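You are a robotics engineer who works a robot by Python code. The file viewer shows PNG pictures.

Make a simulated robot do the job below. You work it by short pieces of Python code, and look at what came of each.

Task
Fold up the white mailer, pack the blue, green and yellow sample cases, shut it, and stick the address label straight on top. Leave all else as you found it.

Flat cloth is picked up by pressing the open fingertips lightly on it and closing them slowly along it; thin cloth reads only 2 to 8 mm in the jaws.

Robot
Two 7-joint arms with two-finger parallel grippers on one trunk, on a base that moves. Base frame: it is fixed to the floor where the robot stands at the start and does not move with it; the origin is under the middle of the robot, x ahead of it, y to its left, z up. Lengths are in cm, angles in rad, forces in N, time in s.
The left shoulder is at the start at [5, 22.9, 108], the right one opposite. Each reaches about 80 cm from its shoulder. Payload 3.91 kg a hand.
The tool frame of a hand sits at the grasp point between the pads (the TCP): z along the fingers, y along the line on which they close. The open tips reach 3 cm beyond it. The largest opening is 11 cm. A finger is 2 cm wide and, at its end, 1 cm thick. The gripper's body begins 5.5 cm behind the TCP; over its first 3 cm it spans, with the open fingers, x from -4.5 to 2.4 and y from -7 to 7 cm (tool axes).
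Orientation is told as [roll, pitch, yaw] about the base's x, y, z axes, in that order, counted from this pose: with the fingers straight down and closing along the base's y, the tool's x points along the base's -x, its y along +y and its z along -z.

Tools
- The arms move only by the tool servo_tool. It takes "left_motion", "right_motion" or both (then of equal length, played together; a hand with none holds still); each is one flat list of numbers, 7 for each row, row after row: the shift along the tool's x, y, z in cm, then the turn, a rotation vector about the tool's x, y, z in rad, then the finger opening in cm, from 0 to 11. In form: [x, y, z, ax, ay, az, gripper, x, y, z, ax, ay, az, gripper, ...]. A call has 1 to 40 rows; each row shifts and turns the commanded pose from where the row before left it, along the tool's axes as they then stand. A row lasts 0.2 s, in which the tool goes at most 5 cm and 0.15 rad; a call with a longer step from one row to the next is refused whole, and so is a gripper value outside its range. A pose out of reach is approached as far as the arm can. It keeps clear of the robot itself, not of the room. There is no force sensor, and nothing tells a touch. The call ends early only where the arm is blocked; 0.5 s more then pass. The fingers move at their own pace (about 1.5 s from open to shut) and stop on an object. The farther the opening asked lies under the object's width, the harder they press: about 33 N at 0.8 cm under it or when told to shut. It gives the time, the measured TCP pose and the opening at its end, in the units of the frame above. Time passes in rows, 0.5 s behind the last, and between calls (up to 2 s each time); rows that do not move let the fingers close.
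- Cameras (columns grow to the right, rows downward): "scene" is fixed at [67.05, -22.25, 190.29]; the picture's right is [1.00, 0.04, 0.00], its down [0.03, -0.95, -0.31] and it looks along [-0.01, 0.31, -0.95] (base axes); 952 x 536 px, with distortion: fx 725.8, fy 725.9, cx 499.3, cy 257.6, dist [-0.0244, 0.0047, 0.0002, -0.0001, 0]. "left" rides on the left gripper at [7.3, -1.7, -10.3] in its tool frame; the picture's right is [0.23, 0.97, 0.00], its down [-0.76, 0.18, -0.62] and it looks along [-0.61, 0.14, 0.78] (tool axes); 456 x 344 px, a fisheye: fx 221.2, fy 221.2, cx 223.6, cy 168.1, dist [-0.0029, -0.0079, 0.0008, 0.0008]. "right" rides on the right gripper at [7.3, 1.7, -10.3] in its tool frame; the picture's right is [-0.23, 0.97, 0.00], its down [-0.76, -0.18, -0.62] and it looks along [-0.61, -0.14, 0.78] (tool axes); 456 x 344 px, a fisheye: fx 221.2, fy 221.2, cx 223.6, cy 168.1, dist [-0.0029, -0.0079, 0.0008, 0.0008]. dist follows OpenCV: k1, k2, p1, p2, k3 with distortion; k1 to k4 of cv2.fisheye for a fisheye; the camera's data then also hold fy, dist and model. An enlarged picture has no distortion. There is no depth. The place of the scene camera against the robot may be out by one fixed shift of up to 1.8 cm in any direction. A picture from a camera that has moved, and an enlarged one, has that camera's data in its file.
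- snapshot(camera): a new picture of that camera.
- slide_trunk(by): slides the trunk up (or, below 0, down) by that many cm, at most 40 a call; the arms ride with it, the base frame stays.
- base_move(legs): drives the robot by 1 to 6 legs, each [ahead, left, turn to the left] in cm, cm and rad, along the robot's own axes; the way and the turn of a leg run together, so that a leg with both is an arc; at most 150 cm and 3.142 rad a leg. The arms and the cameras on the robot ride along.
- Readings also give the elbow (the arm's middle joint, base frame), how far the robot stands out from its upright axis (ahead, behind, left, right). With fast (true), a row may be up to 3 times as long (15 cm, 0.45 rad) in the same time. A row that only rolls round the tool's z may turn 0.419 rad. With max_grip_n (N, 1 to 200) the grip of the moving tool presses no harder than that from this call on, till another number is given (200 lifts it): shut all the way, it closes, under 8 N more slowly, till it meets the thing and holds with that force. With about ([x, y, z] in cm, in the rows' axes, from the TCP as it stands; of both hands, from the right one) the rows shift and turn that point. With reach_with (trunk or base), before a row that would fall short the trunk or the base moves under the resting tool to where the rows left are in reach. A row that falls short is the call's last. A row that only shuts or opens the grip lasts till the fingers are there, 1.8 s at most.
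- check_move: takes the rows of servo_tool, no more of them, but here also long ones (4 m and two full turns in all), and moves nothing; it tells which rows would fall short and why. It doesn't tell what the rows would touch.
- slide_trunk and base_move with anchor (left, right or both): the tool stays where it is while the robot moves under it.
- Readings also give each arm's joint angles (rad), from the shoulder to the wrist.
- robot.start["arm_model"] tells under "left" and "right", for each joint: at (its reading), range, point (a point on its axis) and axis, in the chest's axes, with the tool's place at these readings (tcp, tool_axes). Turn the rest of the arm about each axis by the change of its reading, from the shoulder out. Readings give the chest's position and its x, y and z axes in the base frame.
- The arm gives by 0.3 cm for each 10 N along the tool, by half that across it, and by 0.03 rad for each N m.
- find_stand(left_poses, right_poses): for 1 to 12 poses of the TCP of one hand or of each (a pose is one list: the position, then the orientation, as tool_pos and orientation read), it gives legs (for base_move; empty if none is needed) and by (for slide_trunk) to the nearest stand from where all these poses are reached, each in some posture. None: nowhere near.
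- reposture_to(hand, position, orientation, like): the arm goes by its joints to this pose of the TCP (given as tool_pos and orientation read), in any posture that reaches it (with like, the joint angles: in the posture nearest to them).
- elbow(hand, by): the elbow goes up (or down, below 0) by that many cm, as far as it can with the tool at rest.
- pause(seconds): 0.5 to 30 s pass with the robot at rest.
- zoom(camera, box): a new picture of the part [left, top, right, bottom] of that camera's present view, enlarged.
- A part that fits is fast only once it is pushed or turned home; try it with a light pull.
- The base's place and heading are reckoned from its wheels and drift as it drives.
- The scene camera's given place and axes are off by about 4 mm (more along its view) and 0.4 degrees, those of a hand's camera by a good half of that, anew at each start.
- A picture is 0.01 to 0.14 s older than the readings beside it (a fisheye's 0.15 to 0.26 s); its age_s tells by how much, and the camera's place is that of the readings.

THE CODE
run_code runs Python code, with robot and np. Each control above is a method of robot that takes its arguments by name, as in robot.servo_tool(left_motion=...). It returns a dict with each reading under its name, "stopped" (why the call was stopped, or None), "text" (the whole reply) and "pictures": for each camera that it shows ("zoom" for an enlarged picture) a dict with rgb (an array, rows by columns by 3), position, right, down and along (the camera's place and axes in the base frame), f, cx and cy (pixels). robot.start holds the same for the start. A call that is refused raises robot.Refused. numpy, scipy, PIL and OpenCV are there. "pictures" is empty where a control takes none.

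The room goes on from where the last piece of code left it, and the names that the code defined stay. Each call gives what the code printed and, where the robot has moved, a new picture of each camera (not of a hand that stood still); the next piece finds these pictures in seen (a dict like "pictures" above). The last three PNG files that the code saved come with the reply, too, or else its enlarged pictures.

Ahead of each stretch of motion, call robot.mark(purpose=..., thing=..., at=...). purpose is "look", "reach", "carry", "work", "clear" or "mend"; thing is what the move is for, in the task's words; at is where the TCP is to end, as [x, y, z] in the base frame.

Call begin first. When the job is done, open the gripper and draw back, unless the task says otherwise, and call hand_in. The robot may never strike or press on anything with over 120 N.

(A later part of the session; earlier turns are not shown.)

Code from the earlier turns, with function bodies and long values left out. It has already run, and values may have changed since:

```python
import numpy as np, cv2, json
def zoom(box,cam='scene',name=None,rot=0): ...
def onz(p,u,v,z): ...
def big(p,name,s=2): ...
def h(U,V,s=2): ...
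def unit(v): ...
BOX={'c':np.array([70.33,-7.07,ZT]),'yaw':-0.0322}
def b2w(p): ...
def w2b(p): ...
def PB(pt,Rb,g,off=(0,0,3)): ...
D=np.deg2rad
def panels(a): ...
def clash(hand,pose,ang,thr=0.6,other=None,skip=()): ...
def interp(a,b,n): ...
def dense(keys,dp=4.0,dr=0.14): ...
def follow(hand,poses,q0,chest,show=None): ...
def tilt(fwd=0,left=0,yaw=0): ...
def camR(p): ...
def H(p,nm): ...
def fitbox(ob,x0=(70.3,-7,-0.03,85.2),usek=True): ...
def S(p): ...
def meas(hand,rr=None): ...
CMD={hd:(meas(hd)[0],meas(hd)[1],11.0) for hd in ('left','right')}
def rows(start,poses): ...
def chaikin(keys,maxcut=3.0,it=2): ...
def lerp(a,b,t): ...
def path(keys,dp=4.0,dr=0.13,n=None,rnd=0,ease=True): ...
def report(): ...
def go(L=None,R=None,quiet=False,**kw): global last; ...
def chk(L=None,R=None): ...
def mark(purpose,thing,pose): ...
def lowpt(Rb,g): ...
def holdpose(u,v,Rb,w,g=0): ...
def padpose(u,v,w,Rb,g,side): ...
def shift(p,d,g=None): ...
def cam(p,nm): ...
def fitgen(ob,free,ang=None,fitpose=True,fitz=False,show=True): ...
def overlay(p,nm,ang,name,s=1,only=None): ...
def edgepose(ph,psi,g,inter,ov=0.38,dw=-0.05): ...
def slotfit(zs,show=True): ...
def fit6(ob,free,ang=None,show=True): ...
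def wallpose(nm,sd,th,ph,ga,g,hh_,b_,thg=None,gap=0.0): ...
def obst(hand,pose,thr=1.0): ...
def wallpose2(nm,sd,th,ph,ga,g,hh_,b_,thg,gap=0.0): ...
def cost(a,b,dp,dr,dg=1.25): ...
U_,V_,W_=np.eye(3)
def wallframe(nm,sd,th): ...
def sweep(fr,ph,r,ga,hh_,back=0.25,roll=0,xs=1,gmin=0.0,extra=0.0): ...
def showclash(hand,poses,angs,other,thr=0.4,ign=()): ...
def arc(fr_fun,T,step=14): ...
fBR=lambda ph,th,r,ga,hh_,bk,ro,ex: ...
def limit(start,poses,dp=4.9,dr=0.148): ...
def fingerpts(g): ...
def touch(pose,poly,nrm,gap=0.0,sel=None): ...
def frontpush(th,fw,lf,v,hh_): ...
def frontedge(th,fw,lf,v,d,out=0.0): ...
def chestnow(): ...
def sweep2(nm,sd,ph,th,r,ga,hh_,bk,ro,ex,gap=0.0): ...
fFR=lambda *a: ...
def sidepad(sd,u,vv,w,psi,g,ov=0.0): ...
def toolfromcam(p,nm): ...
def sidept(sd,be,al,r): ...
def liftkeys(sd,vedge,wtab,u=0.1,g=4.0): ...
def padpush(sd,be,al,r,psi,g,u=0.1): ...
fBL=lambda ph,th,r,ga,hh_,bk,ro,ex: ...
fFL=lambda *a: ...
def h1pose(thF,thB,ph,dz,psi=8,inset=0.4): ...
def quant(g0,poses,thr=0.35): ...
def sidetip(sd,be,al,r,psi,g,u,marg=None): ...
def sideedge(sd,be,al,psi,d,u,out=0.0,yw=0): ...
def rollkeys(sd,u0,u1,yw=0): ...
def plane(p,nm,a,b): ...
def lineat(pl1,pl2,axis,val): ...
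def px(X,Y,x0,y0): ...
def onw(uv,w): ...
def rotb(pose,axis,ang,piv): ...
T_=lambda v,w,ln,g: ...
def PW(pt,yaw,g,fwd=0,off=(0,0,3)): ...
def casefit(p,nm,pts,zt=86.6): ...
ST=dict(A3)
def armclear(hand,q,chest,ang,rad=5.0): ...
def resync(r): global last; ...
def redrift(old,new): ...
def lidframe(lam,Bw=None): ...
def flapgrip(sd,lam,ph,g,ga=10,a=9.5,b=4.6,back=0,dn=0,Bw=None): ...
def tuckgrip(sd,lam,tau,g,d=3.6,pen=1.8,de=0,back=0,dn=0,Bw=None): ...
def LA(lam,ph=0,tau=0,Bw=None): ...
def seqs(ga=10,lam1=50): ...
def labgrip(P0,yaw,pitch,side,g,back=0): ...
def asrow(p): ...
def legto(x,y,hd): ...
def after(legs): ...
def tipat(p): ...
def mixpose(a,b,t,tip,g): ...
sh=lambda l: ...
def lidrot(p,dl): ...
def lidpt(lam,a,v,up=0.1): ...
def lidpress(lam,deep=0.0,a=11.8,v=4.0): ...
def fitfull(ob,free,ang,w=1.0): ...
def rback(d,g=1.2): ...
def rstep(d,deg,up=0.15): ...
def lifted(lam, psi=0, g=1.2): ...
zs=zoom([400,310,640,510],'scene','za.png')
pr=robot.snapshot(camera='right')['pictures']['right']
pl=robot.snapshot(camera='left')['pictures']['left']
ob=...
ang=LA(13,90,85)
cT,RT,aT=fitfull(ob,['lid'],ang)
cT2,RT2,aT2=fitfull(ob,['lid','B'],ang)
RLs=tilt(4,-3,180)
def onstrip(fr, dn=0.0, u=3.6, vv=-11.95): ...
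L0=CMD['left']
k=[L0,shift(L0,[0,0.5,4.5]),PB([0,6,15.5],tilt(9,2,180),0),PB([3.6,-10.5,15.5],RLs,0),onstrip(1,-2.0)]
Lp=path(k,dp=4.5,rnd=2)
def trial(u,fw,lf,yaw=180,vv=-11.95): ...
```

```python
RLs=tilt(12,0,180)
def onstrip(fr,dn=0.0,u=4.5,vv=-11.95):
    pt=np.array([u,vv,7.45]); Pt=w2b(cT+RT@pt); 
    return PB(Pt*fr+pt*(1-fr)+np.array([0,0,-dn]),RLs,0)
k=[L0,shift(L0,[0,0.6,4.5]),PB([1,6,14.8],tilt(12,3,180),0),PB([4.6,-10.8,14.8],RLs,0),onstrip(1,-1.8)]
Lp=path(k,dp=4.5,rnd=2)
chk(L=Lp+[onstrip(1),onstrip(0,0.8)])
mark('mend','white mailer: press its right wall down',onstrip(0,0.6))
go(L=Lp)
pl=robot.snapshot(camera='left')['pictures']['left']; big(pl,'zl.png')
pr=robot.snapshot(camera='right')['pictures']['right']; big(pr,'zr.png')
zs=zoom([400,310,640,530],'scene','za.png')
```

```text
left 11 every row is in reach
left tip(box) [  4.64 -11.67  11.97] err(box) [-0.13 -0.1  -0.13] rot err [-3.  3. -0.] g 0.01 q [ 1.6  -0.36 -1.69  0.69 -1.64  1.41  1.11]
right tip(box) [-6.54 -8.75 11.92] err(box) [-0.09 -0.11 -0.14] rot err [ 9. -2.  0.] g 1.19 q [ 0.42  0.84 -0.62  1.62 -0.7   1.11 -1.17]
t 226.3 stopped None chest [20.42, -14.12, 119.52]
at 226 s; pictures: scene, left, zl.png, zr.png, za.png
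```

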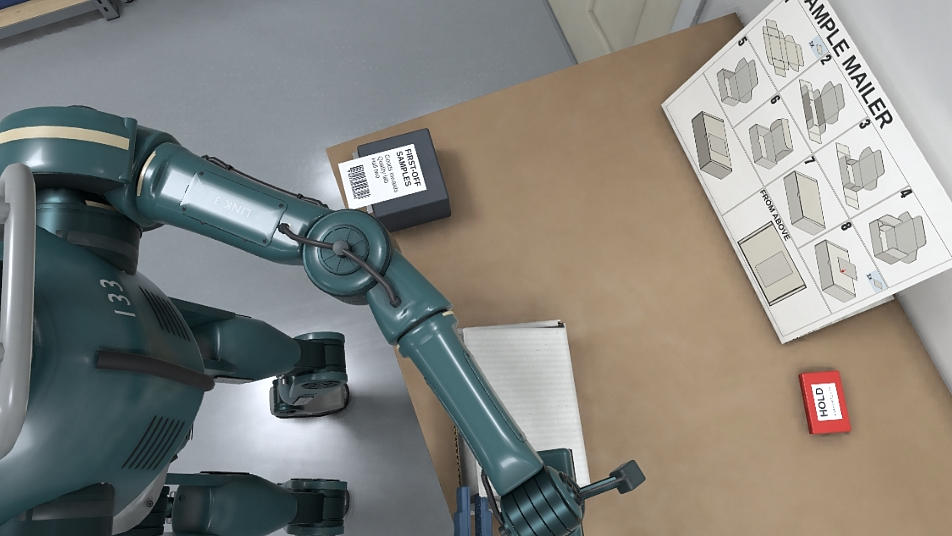

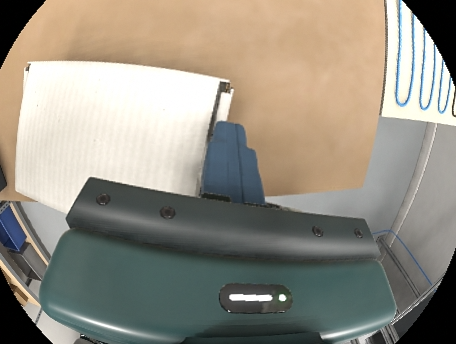

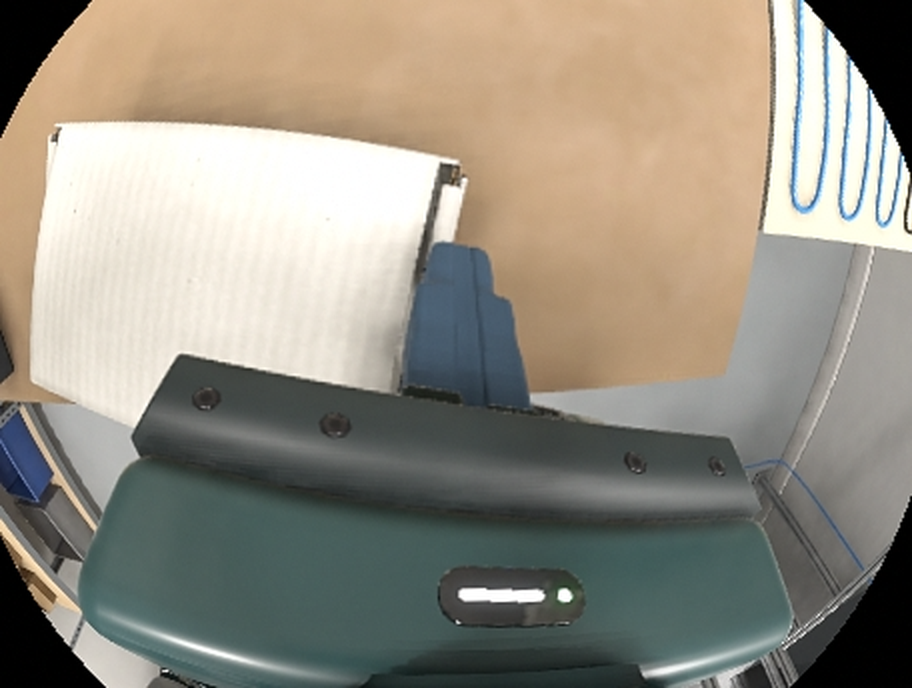

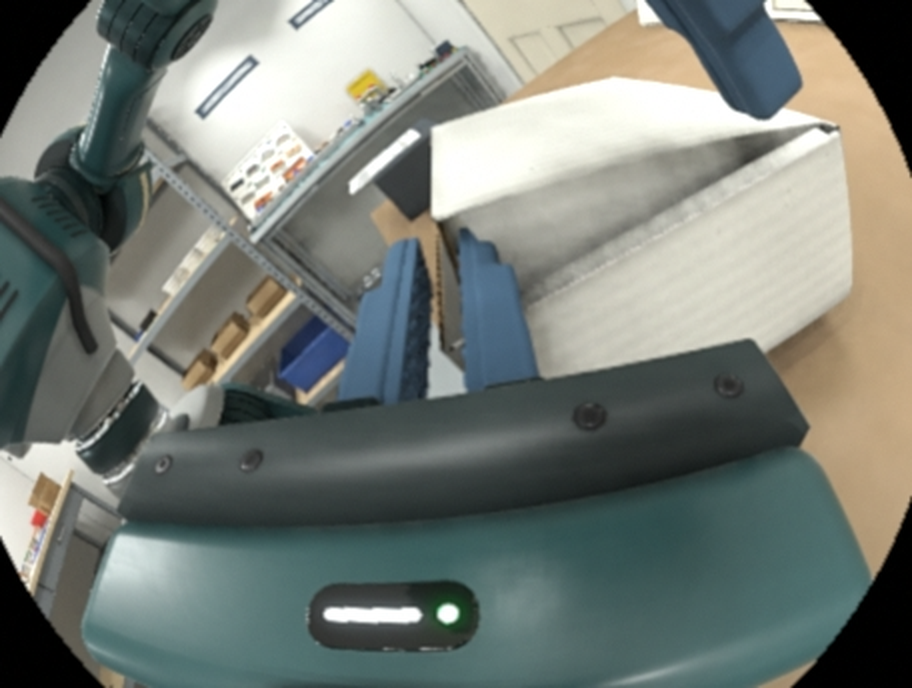

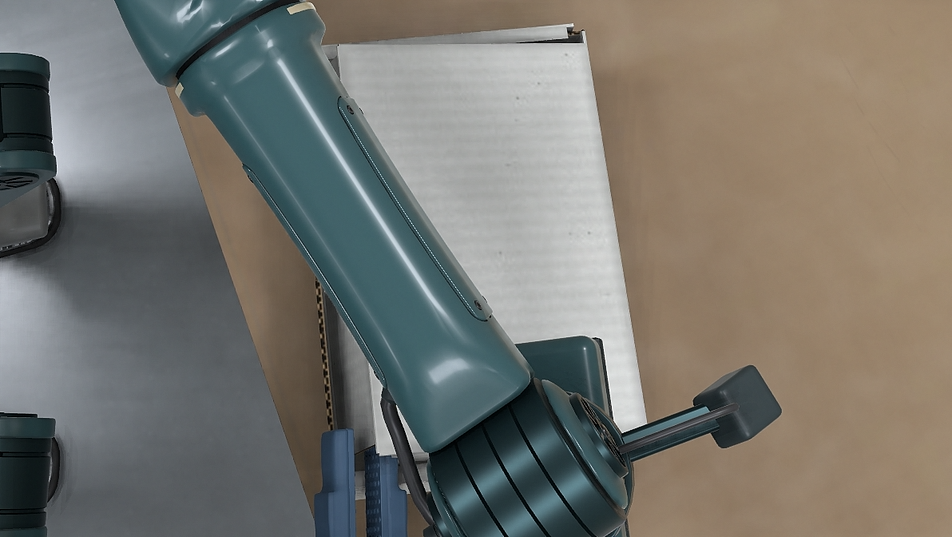

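```python
ob=[('left',pl,h(56,124),('B',2)),('left',pl,h(460,161),('B',3)),('left',pl,h(467,178),('oR',2)),('left',pl,h(31,381),('lid',2)),('left',pl,h(48,139),('oL',2)),
    ('right',pr,h(432,127),('lid',2)),('right',pr,h(432,219),('lid',3)),('right',pr,h(841,131),('oR',2)),('right',pr,h(851,287),('oR',1)),('right',pr,h(612,78),('B',2)),
    ('scene',zs,(572,25),('oL',2)),('scene',zs,(584,31),('B',2)),('scene',zs,(376,455),('lid',3)),('scene',zs,(338,45),('lid',2))]
cT,RT,aT=fitfull(ob,['lid','B'],ang); lamT=180-aT['lid']-aT['B']; print('lam',lamT)
for u in (4.5,):
    print(u,'strip mid',w2b(cT+RT@np.array([u,-11.2,7.37])),'lid edge',w2b(cT+RT@np.array([u,-10.52,7.28+(7.6-u)*np.tan(D(lamT))])))
print('left bottom edge',w2b(cT+RT@np.array([0,11.6,0])), 'target',tipat(onstrip(1)))
# strip position straight from the left camera at the strip's height
q=cam(pl,'left')
for uv in [(435,232),(455,232),(443,186),(462,187),(424,232)]:
    print(uv,w2b(onz(q,*h(*uv),85.1+9.9)))
```

```text
c [ 69.49 -13.8   87.  ] yaw 0.141 roll -6.1 pitch 4.4 {'lid': 81.5, 'B': 84.7} [0.25 0.18 0.11 0.25 0.12 0.25 0.24 0.15 0.14 0.11 0.1  0.04 0.1  0.01]
corner heights {'FR': 3.72, 'FL': 1.25, 'BR': 2.56, 'BL': 0.09}
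lam 13.850110855860919
4.5 strip mid [  4.58 -11.18  10.05] lid edge [  4.63 -10.43  10.65]
left bottom edge [-0.58 10.72  0.67] target [  4.59 -11.92  10.21]
(435, 232) [  5.36 -10.84   9.9 ]
(455, 232) [  5.52 -11.6    9.9 ]
(443, 186) [  7.21 -10.75   9.9 ]
(462, 187) [  7.32 -11.46   9.9 ]
(424, 232) [  5.28 -10.42   9.9 ]
at 226 s; pictures: none, as the robot has not moved
```

```python
def Lat(w,u=4.55,v=-11.85): return PB([u,v,w],RLs,0)
mark('mend','white mailer: press its right wall down',Lat(6.9))
go(L=[Lat(10.9),Lat(9.9),Lat(8.9),Lat(8.0),Lat(7.3),Lat(6.9)])
pl=robot.snapshot(camera='left')['pictures']['left']; big(pl,'zl.png')
pr=robot.snapshot(camera='right')['pictures']['right']; big(pr,'zr.png')
z1=zoom([170,70,310,200],'right','z1.png')
```

```text
left tip(box) [  4.36 -11.83   7.9 ] err(box) [-0.19  0.02  1.01] rot err [-1.  1.  0.] g 0.01 q [ 1.53 -0.38 -1.72  0.66 -1.67  1.36  1.12]
right tip(box) [-6.62 -8.8  11.79] err(box) [-0.15 -0.15 -0.24] rot err [-0.  2.  2.] g 1.21 q [ 0.43  0.86 -0.63  1.63 -0.7   1.1  -1.14]
t 227.8 stopped None chest [20.14, -14.15, 118.91]
at 228 s; pictures: scene, left, zl.png, zr.png, z1.png
```

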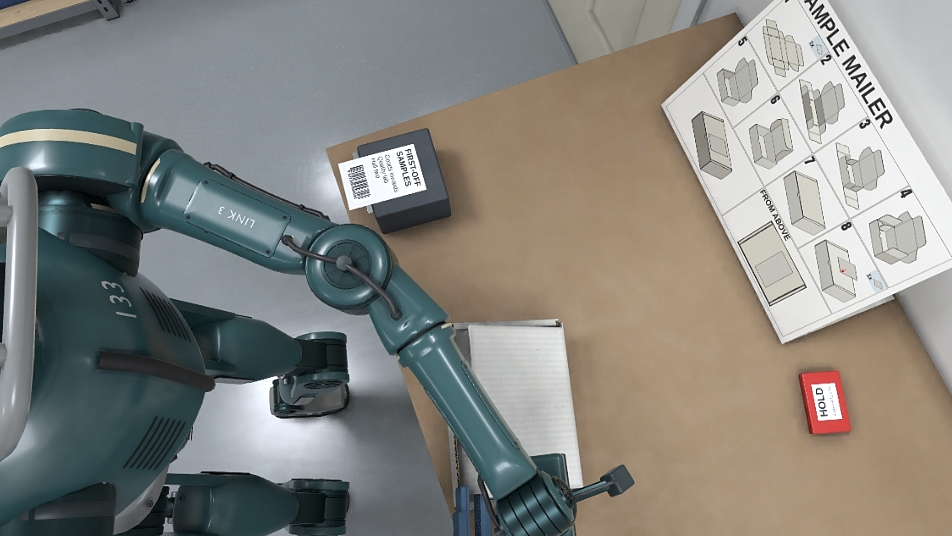

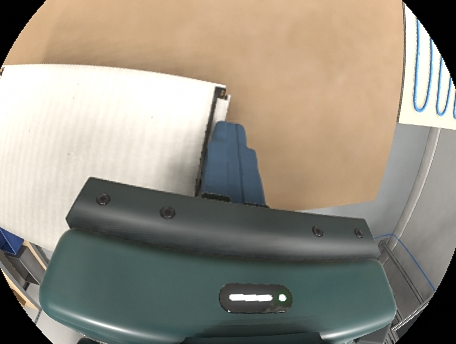

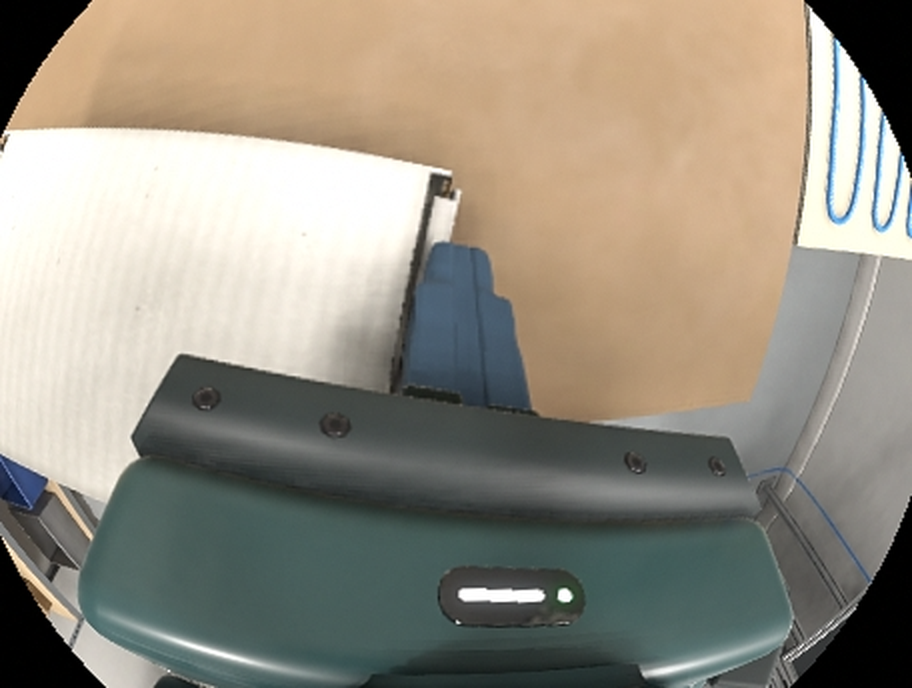

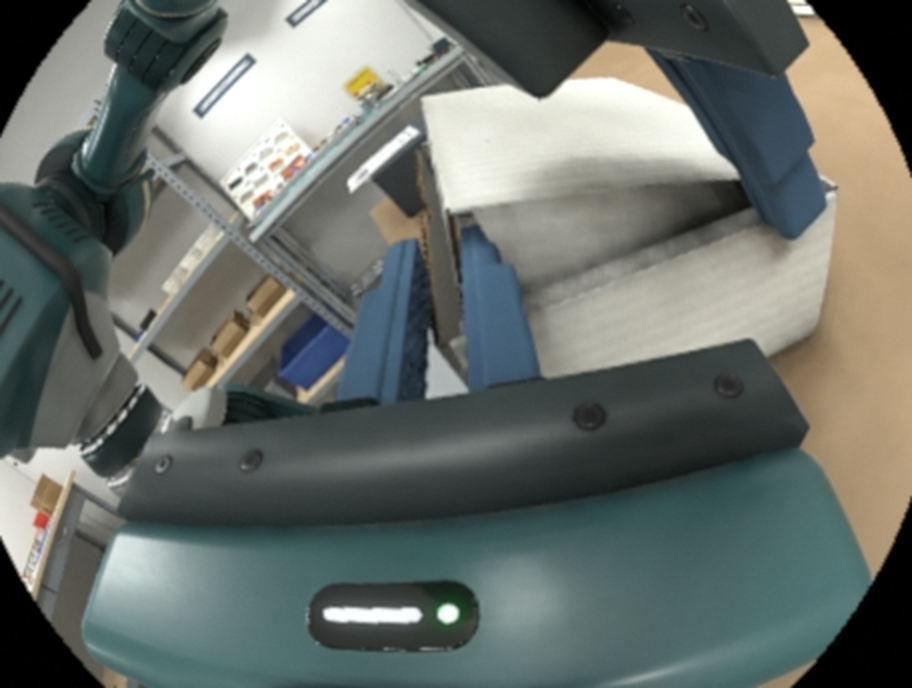

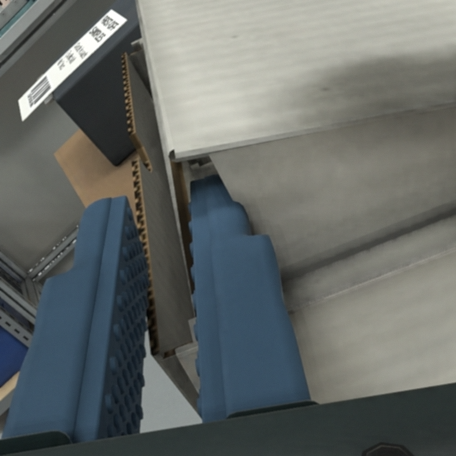

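```python
zs=zoom([400,300,640,530],'scene','za.png')
z2=zoom([195,90,285,170],'right','z2.png')
z3=zoom([440,470,510,536],'scene','z3.png')
ob=[('left',pl,h(8,131),('B',2)),('left',pl,h(451,172),('B',3)),('left',pl,h(461,191),('oR',2)),
    ('right',pr,h(422,96),('lid',2)),('right',pr,h(447,211),('lid',3)),('right',pr,h(837,188),('oR',2)),('right',pr,h(817,331),('oR',1)),('right',pr,h(608,78),('B',2)),
    ('right',z1,(153,355),('F',3)),('right',z1,(125,53),('F',2))]
cT,RT,aT=fitfull(ob,['lid','B','F'],ang); lamT=180-aT['lid']-aT['B']; print('lam',lamT)
cT,RT,aT=fitfull(ob,['lid'],ang); lamT=180-aT['lid']-ang['B']; print('lam',lamT)
m=meas('right'); tip=m[0]+3*m[1][:,2]
print('R tip in tilted box',RT.T@(tip-cT),'\n',RT.T@m[1])
m=meas('left'); tip=m[0]+3*m[1][:,2]
print('L tip in tilted box',RT.T@(tip-cT))
print('back edge',w2b(cT+RT@np.array([7.5,-11.6,0])),w2b(cT+RT@np.array([7.5,11.6,0])))
```

```text
c [ 67.98 -12.89  86.8 ] yaw 0.124 roll -0.2 pitch 14.1 {'lid': 78.4, 'B': 86.4, 'F': 82.9} [0.33 0.31 0.05 0.18 0.19 0.11 0.13 0.16 0.06 0.05]
corner heights {'FR': 3.55, 'FL': 3.49, 'BR': -0.09, 'BL': -0.16}
lam 15.192747742755628
c [ 68.08 -12.85  86.75] yaw 0.121 roll -0.1 pitch 14.2 {'lid': 76.2} [0.4  0.43 0.15 0.1  0.09 0.12 0.11 0.12 0.23 0.18]
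corner heights {'FR': 3.52, 'FL': 3.46, 'BR': -0.17, 'BL': -0.22}
lam 15.253085046590712
R tip in tilted box [-7.   -9.23  8.67] 
 [[ 0.18  0.98  0.07]
 [ 0.04 -0.08  1.  ]
 [ 0.98 -0.17 -0.05]]
L tip in tilted box [  4.65 -12.05   7.6 ]
back edge [  5.26 -11.41  -0.17] [ 5.69 11.78 -0.22]
at 228 s; pictures: za.png, z2.png, z3.png
```

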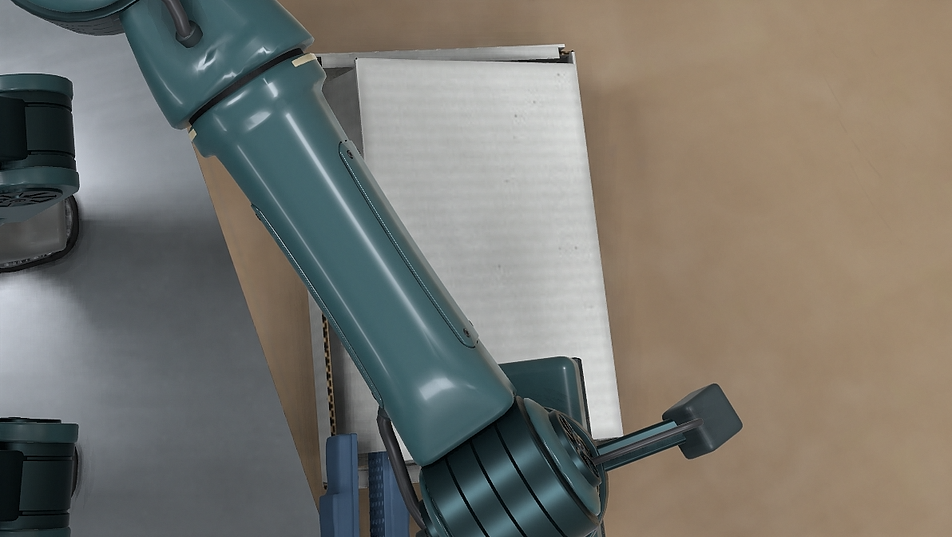

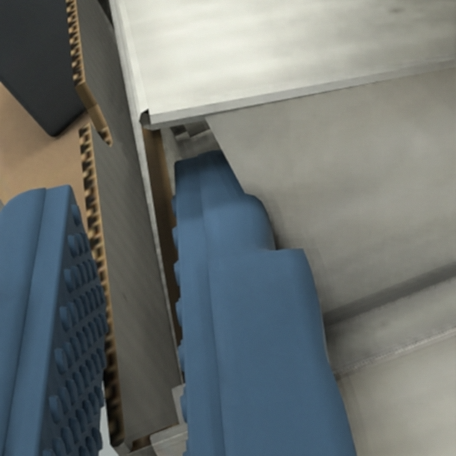

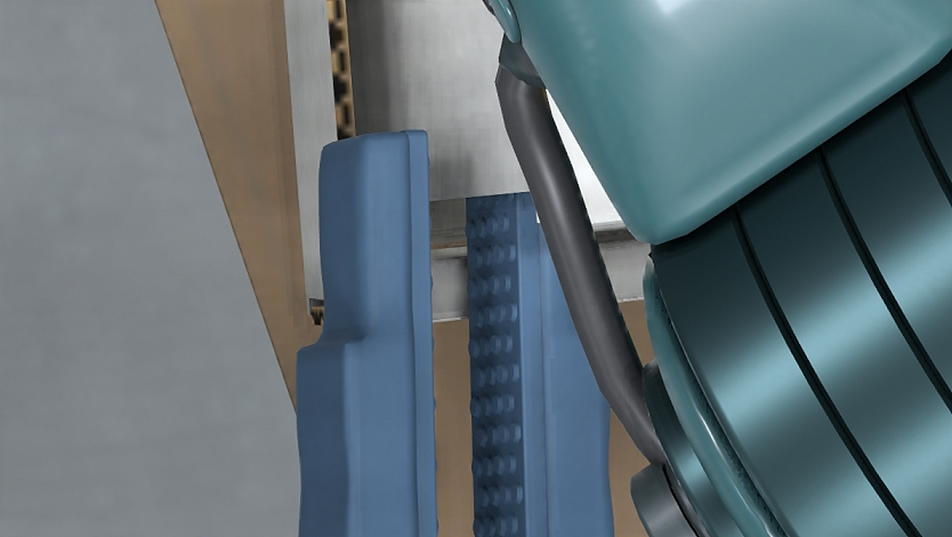

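```python
Lc=CMD['left']; Rc=CMD['right']
pit=D(14.2)
def rel(x,z,p): return np.array([x*np.cos(p)+z*np.sin(p),0,z*np.cos(p)-x*np.sin(p)])
Lp=[];Rp=[]
for f in (0,0.12,0.35,0.6,0.85,1.0):
    p=pit*(1-f)
    dL=rel(-3.3,7.4,p)-rel(-3.3,7.4,pit); dR=rel(0.11,7.18,p)-rel(0.11,7.18,pit)
    Lp.append(shift(Lc,dL+np.array([0,0,-0.25]))); Rp.append(shift(Rc,dR))
print(dL,dR)
chk(L=Lp,R=Rp)
mark('mend','white mailer: rock it flat so the lid opens',Lp[-1])
go(L=Lp,R=Rp)
pl=robot.snapshot(camera='left')['pictures']['left']; big(pl,'zl.png')
pr=robot.snapshot(camera='right')['pictures']['right']; big(pr,'zr.png')
z2=zoom([195,90,285,170],'right','z2.png')
```

```text
[-1.92  0.   -0.58] [-1.76  0.    0.25]
left 6 every row is in reach
right 6 every row is in reach
left tip(box) [  3.02 -11.89   7.3 ] err(box) [ 0.33 -0.03  1.22] rot err [ -2. -17.   4.] g 0.01 q [ 1.54 -0.33 -1.74  0.81 -1.7   1.35  1.22]
right tip(box) [-8.37 -8.71 12.28] err(box) [-0.14 -0.07 -0.01] rot err [4. 4. 6.] g 1.26 q [ 0.38  0.9  -0.61  1.71 -0.69  1.07 -1.15]
t 229.6 stopped None chest [20.19, -14.11, 119.08]
at 230 s; pictures: scene, right, left, zl.png, zr.png, z2.png
```

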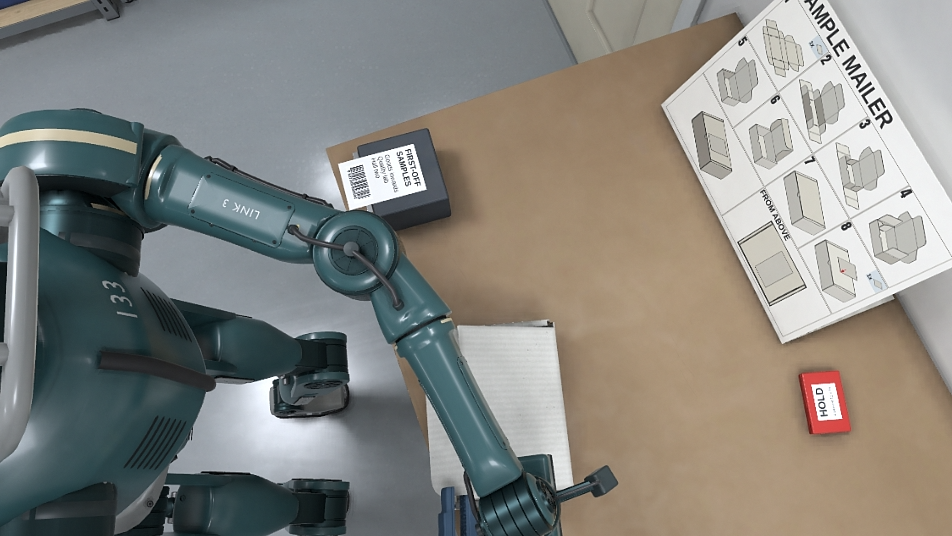

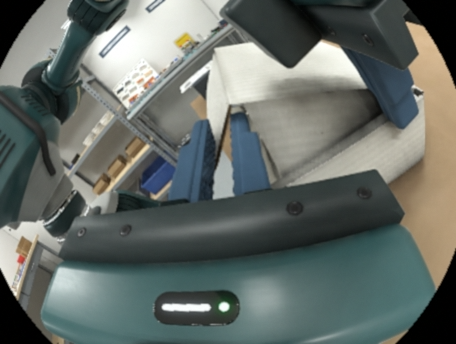

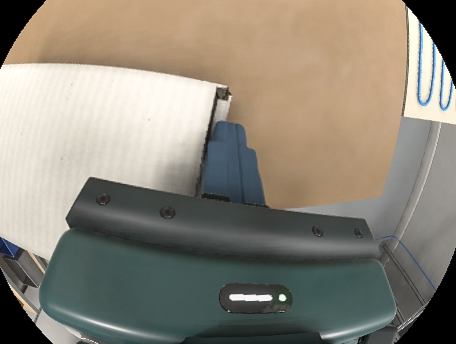

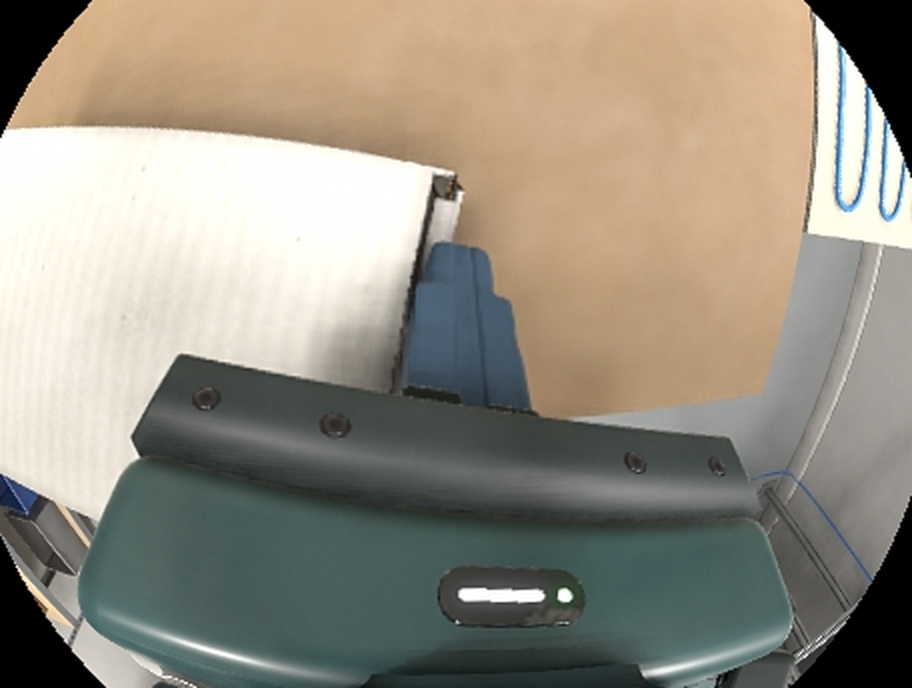

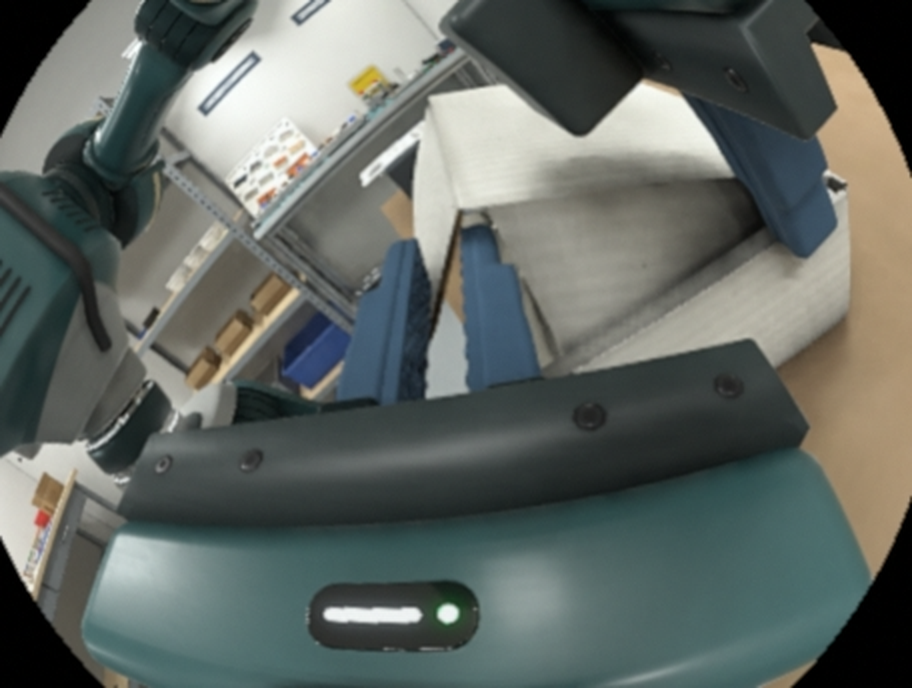

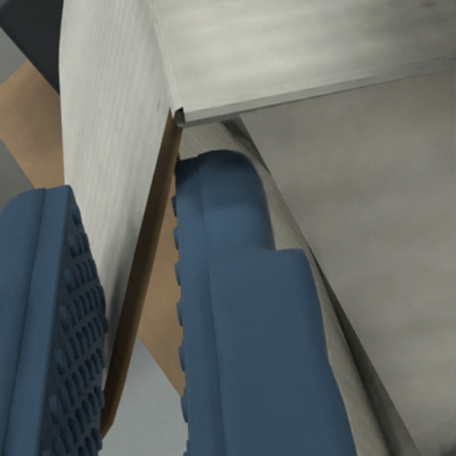

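```python
Rc=CMD['right']; zt=Rc[1][:,2]
Rp=[(Rc[0]-zt*d,Rc[1],1.2) for d in (0.5,1.5,2.7,3.5)]
mark('mend','white mailer: draw the freed finger out',Rp[-1])
go(R=Rp)
pl=robot.snapshot(camera='left')['pictures']['left']; big(pl,'zl.png')
pr=robot.snapshot(camera='right')['pictures']['right']; big(pr,'zr.png')
zs=zoom([390,300,630,530],'scene','za.png')
```

```text
left tip(box) [  2.68 -12.11   7.21] err(box) [ 0.01 -0.23  1.14] rot err [ -7. -12.   1.] g 0.01 q [ 1.53 -0.33 -1.74  0.81 -1.69  1.35  1.22]
right tip(box) [ -8.56 -12.1   12.37] err(box) [-0.08  0.03 -0.15] rot err [3. 3. 4.] g 1.18 q [ 0.35  0.95 -0.56  1.66 -0.64  1.16 -1.19]
t 231.5 stopped None chest [20.14, -14.15, 119.07]
at 232 s; pictures: scene, right, zl.png, zr.png, za.png
```

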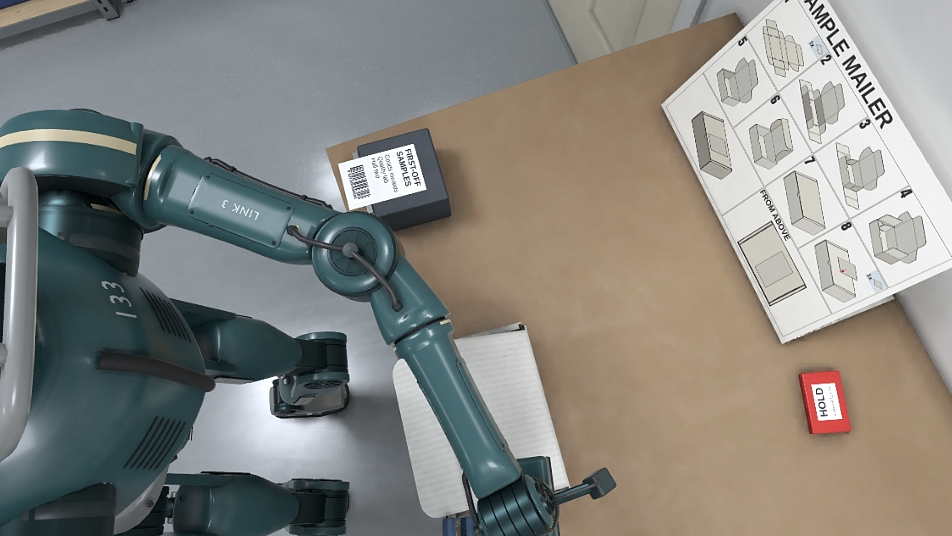

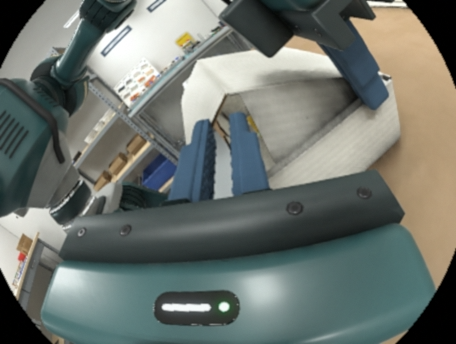

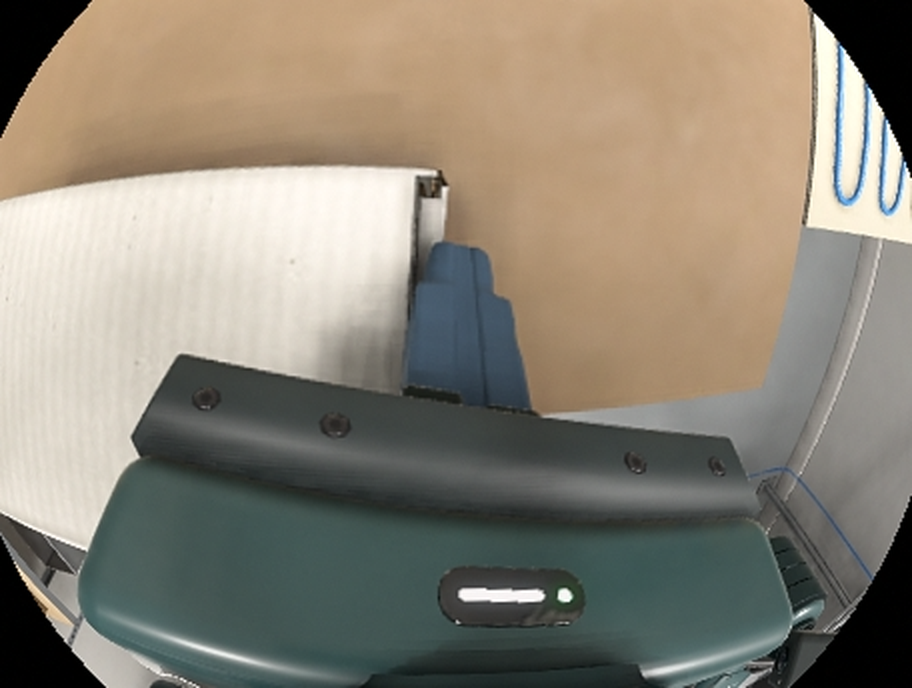

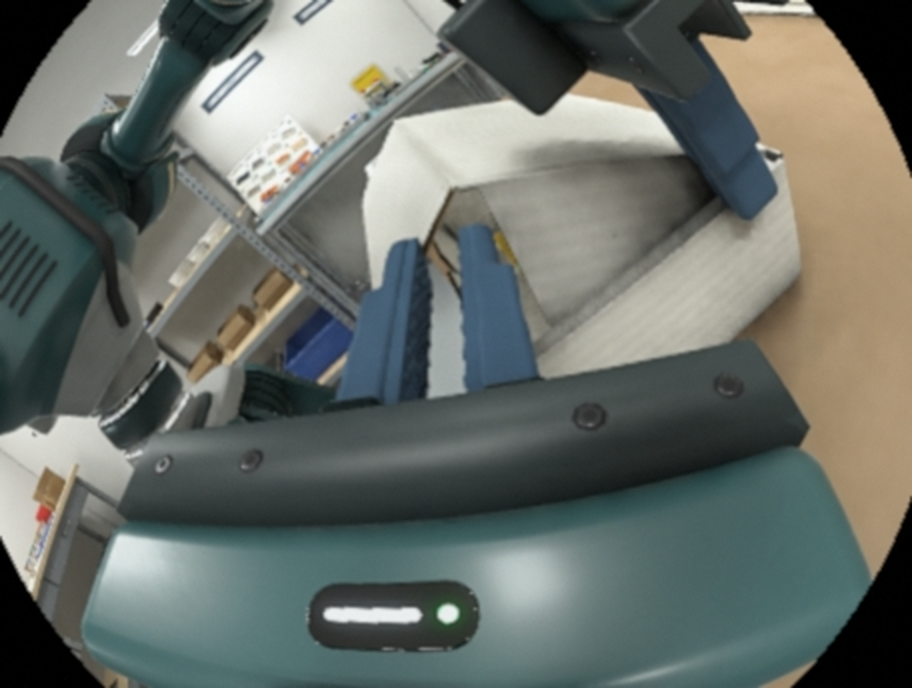

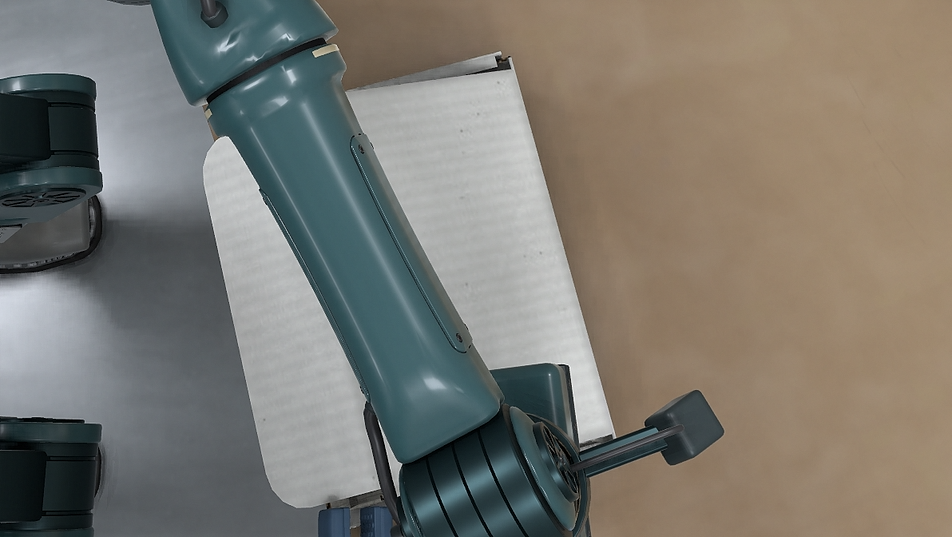

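```python
ob=[('scene',zs,(500,52),('oL',2)),('scene',zs,(511,57),('B',2)),('scene',zs,(203,178),('tuck',4)),('scene',zs,(269,478),('tuck',3)),('scene',zs,(303,507),('tuck',1)),
    ('left',pl,h(441,170),('B',3)),('left',pl,h(449,186),('oR',2)),
    ('right',pr,h(394,121),('lid',2)),('right',pr,h(453,188),('lid',3)),('right',pr,h(783,155),('oR',2)),('right',pr,h(801,270),('oR',1)),('right',pr,h(568,94),('B',2))]
ang=LA(30,90,50)
c,yaw,a=fitgen(ob,['lid','tuck'],ang); print('lam',180-a['lid']-ST['B'])
c2,yaw2,a2=fitgen(ob,['lid','tuck','B'],ang); print('lam',180-a2['lid']-a2['B'])
fitfull(ob,['lid','tuck','B'],ang)
OLD=dict(BOX); BOX['c']=c2; BOX['yaw']=yaw2
an=dict(ang,**a2)
overlay(zs,'scene',an,'os.png',only=['lid','oL','sL','oR','sR','F','B','tuck','base'])
overlay(pr,'right',an,'or.png',s=2,only=['lid','oR','sR','F','B','fR','tuck'])
overlay(pl,'left',an,'ol.png',s=2,only=['lid','oR','sR','B'])
for k_c,pt in dict(FR=(-7.5,-11.6,0),FL=(-7.5,11.6,0)).items():
    X=b2w(np.array(pt,float)); print(k_c,X,'inside table by',(X[0]-39.04)*0.92+(X[1]-28.04)*0.393)
report()
```

```text
c [ 66.65 -14.11  85.1 ] yaw 0.2803 {'lid': 62.3, 'tuck': 53.8} res [0.37 0.13 0.13 0.43 0.34 0.27 0.24 0.04 0.06 0.05 0.06 0.4 ]
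lam 29.15776751755162
c [ 66.49 -14.17  85.1 ] yaw 0.2822 {'lid': 65.0, 'tuck': 51.3, 'B': 86.1} res [0.19 0.08 0.14 0.4  0.39 0.18 0.14 0.08 0.2  0.17 0.09 0.31]
lam 28.900000000000006
c [ 66.52 -14.21  85.13] yaw 0.282 roll -0.3 pitch -0.5 {'lid': 65.4, 'tuck': 51.5, 'B': 85.6} [0.16 0.07 0.14 0.4  0.38 0.2  0.16 0.1  0.15 0.15 0.02 0.3 ]
corner heights {'FR': 0.01, 'FL': -0.09, 'BR': 0.14, 'BL': 0.04}
FR [ 62.51 -27.4   85.1 ] inside table by -0.19027818358927462
FL [56.05 -5.11 85.1 ] inside table by 2.6222617921867375
left tip(box) [  4.56 -12.12   7.21] err(box) [-0.02 -0.23  1.14] rot err [ -7. -12.   1.] g 0.01 q [ 1.53 -0.33 -1.74  0.81 -1.69  1.35  1.22]
right tip(box) [ -6.57 -10.52  12.37] err(box) [-0.07  0.04 -0.15] rot err [3. 3. 4.] g 1.18 q [ 0.35  0.95 -0.56  1.66 -0.64  1.16 -1.19]
t 231.5 stopped None chest [20.14, -14.15, 119.07]
at 232 s; pictures: os.png, or.png, ol.png
```

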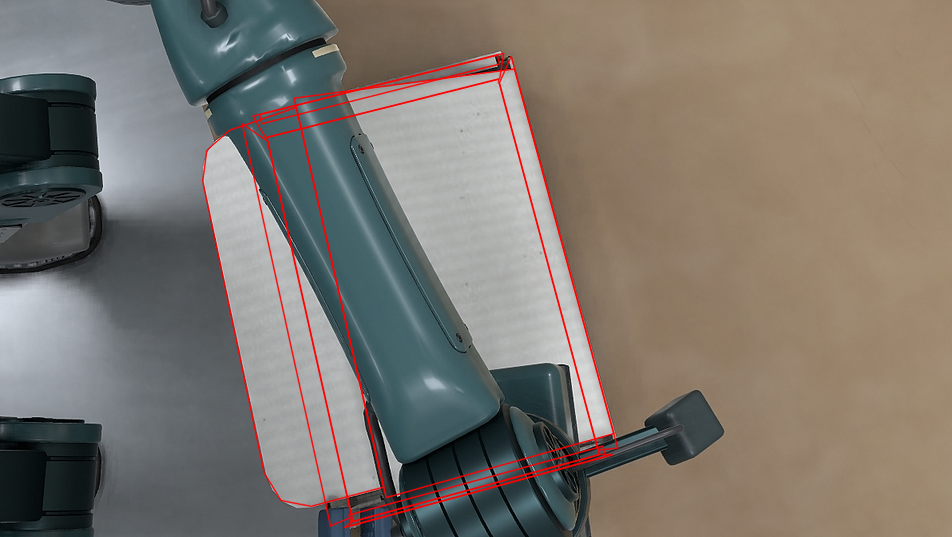

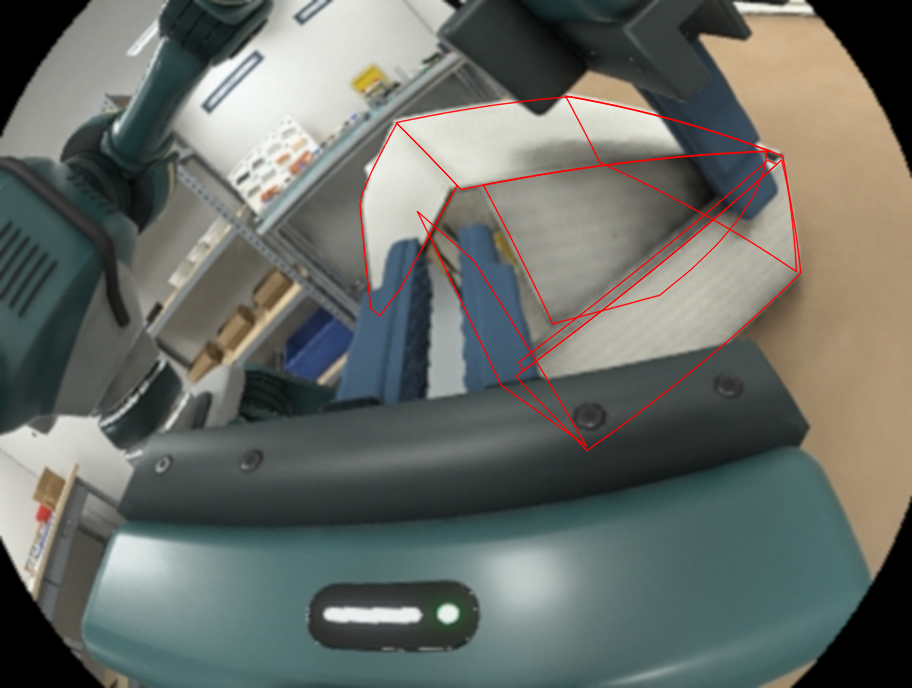

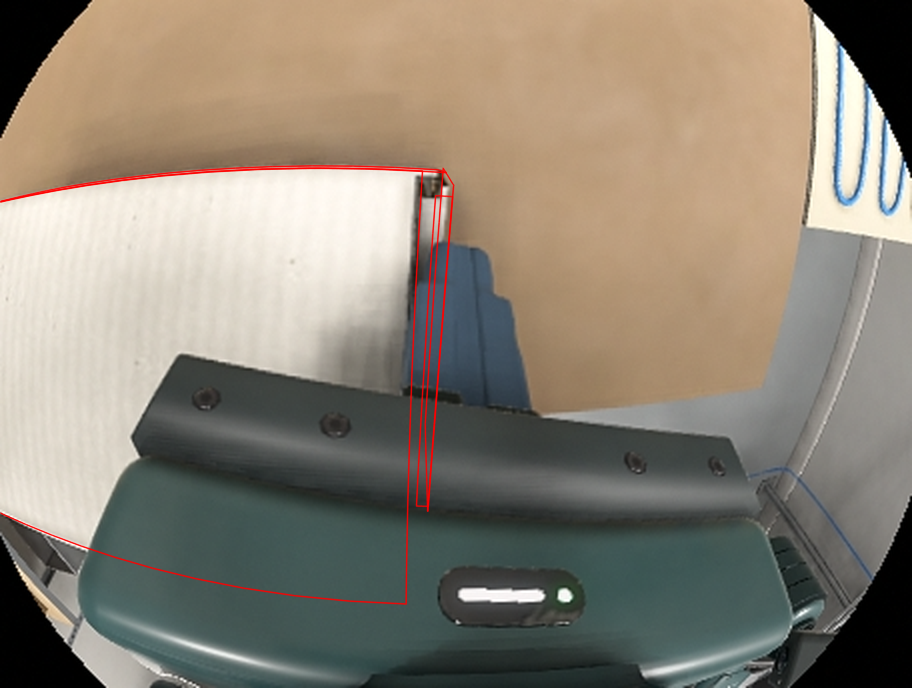

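```python
ST['B']=86.3
VT=-7.8; GC=3.7; DT=2.9
def lf(lam):
    O,h2,n2=lidframe(lam); return O+14.43*h2,-h2,n2
def Rcorner(lam,beta,pitch=14,yw=9):
    K,ah,nh=lf(lam)
    z=unit(V_+np.tan(D(yw))*ah+np.tan(D(pitch))*nh)
    y=ah*np.cos(D(beta))-nh*np.sin(D(beta)); y=unit(y-z*(y@z)); x=np.cross(y,z)
    return np.stack([x,y,z],1)
def C2pt(lam,psi,out=0.0,v=VT):
    K,ah,nh=lf(lam); t=nh*np.cos(D(psi))-ah*np.sin(D(psi)); o=-ah*np.cos(D(psi))-nh*np.sin(D(psi))
    return K+DT*t+(0.1+out)*o+v*V_
BETA=55
def fold(lam,psi,out=0.0,v=VT,g=GC):
    Rb=Rcorner(lam,BETA); return PB(C2pt(lam,psi,out,v),Rb,g,off=(-0.95,-GC/2,2.9))
def lidcoords(pose,lam,off):
    K,ah,nh=lf(lam); X=w2b(pose[0]+pose[1]@np.array(off,float)); return np.array([(X-K)@ah,(X-K)@nh,X[1]])
for psi in (38,20,0,-10):
    print(psi,'C1',lidcoords(fold(29,psi),29,(-0.95,GC/2,2.9)),'C2',lidcoords(fold(29,psi),29,(-0.95,-GC/2,2.9)))
Lm=meas('left')
for lam,psi in ((29,42),(29,20),(29,-10),(24,-10),(19,-10)):
    print(lam,psi,tipat(fold(lam,psi)),clash('right',fold(lam,psi),LA(lam,90,90-psi),thr=0.6,other=Lm))
```

```text
38 C1 [ 0.33 -0.73 -7.41] C2 [-1.86  2.22 -7.8 ]
20 C1 [ 1.11 -0.26 -7.41] C2 [-1.09  2.69 -7.8 ]
0 C1 [ 2.1  -0.05 -7.41] C2 [-0.1  2.9 -7.8]
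-10 C1 [ 2.6  -0.08 -7.41] C2 [ 0.41  2.87 -7.8 ]
29 42 [-6.23 -7.26 14.87] [('tip-', 'tuck', -0.08), ('hold+', 'left:body', 1.91), ('body', 'left:body', -1.4), ('tip+', 'left:rear', 1.31), ('root+', 'left:rear', 0.3), ('hold+', 'left:rear', 0.99), ('body', 'left:rear', 1.38), ('root+', 'left:wrist', 1.46), ('hold+', 'left:wrist', 1.08), ('body', 'left:wrist', -0.44)]
29 20 [-5.71 -7.26 13.89] [('tip+', 'lid', 0.16), ('tip-', 'tuck', 0.01), ('root+', 'left:body', 2.0), ('hold+', 'left:body', 1.64), ('body', 'left:body', -1.68), ('tip+', 'left:rear', 1.3), ('root+', 'left:rear', 0.04), ('hold+', 'left:rear', 0.82), ('body', 'left:rear', 1.1), ('root+', 'left:wrist', 1.71), ('hold+', 'left:wrist', 1.11), ('body', 'left:wrist', -0.49)]
29 -10 [-4.5  -7.26 13.01] [('tip+', 'lid', 0.06), ('tip-', 'tuck', 0.01), ('root-', 'tuck', 0.45), ('root+', 'left:body', 0.99), ('hold+', 'left:body', 0.66), ('body', 'left:body', -2.17), ('rear', 'left:body', 1.44), ('wrist', 'left:body', 1.68), ('tip+', 'left:rear', 0.65), ('root+', 'left:rear', -0.52), ('hold+', 'left:rear', 0.62), ('body', 'left:rear', 1.18), ('hold+', 'left:wrist', 1.72), ('body', 'left:wrist', -0.12)]
24 -10 [-4.96 -7.26 11.9 ] [('tip+', 'lid', 0.06), ('tip-', 'tuck', 0.01), ('root-', 'tuck', 0.45), ('root+', 'left:body', 1.85), ('hold+', 'left:body', 1.52), ('body', 'left:body', -1.65), ('tip+', 'left:rear', 1.81), ('root+', 'left:rear', 0.41), ('hold+', 'left:rear', 0.78), ('body', 'left:rear', 1.06), ('body', 'left:wrist', 0.31)]
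19 -10 [-5.32 -7.26 10.77] [('tip+', 'lid', 0.06), ('tip-', 'tuck', 0.01), ('root-', 'tuck', 0.45), ('body', 'left:body', -1.04), ('root+', 'left:rear', 1.56), ('hold+', 'left:rear', 1.54), ('body', 'left:rear', 1.24), ('body', 'left:wrist', 0.82)]
at 232 s; pictures: none, as the robot has not moved
```

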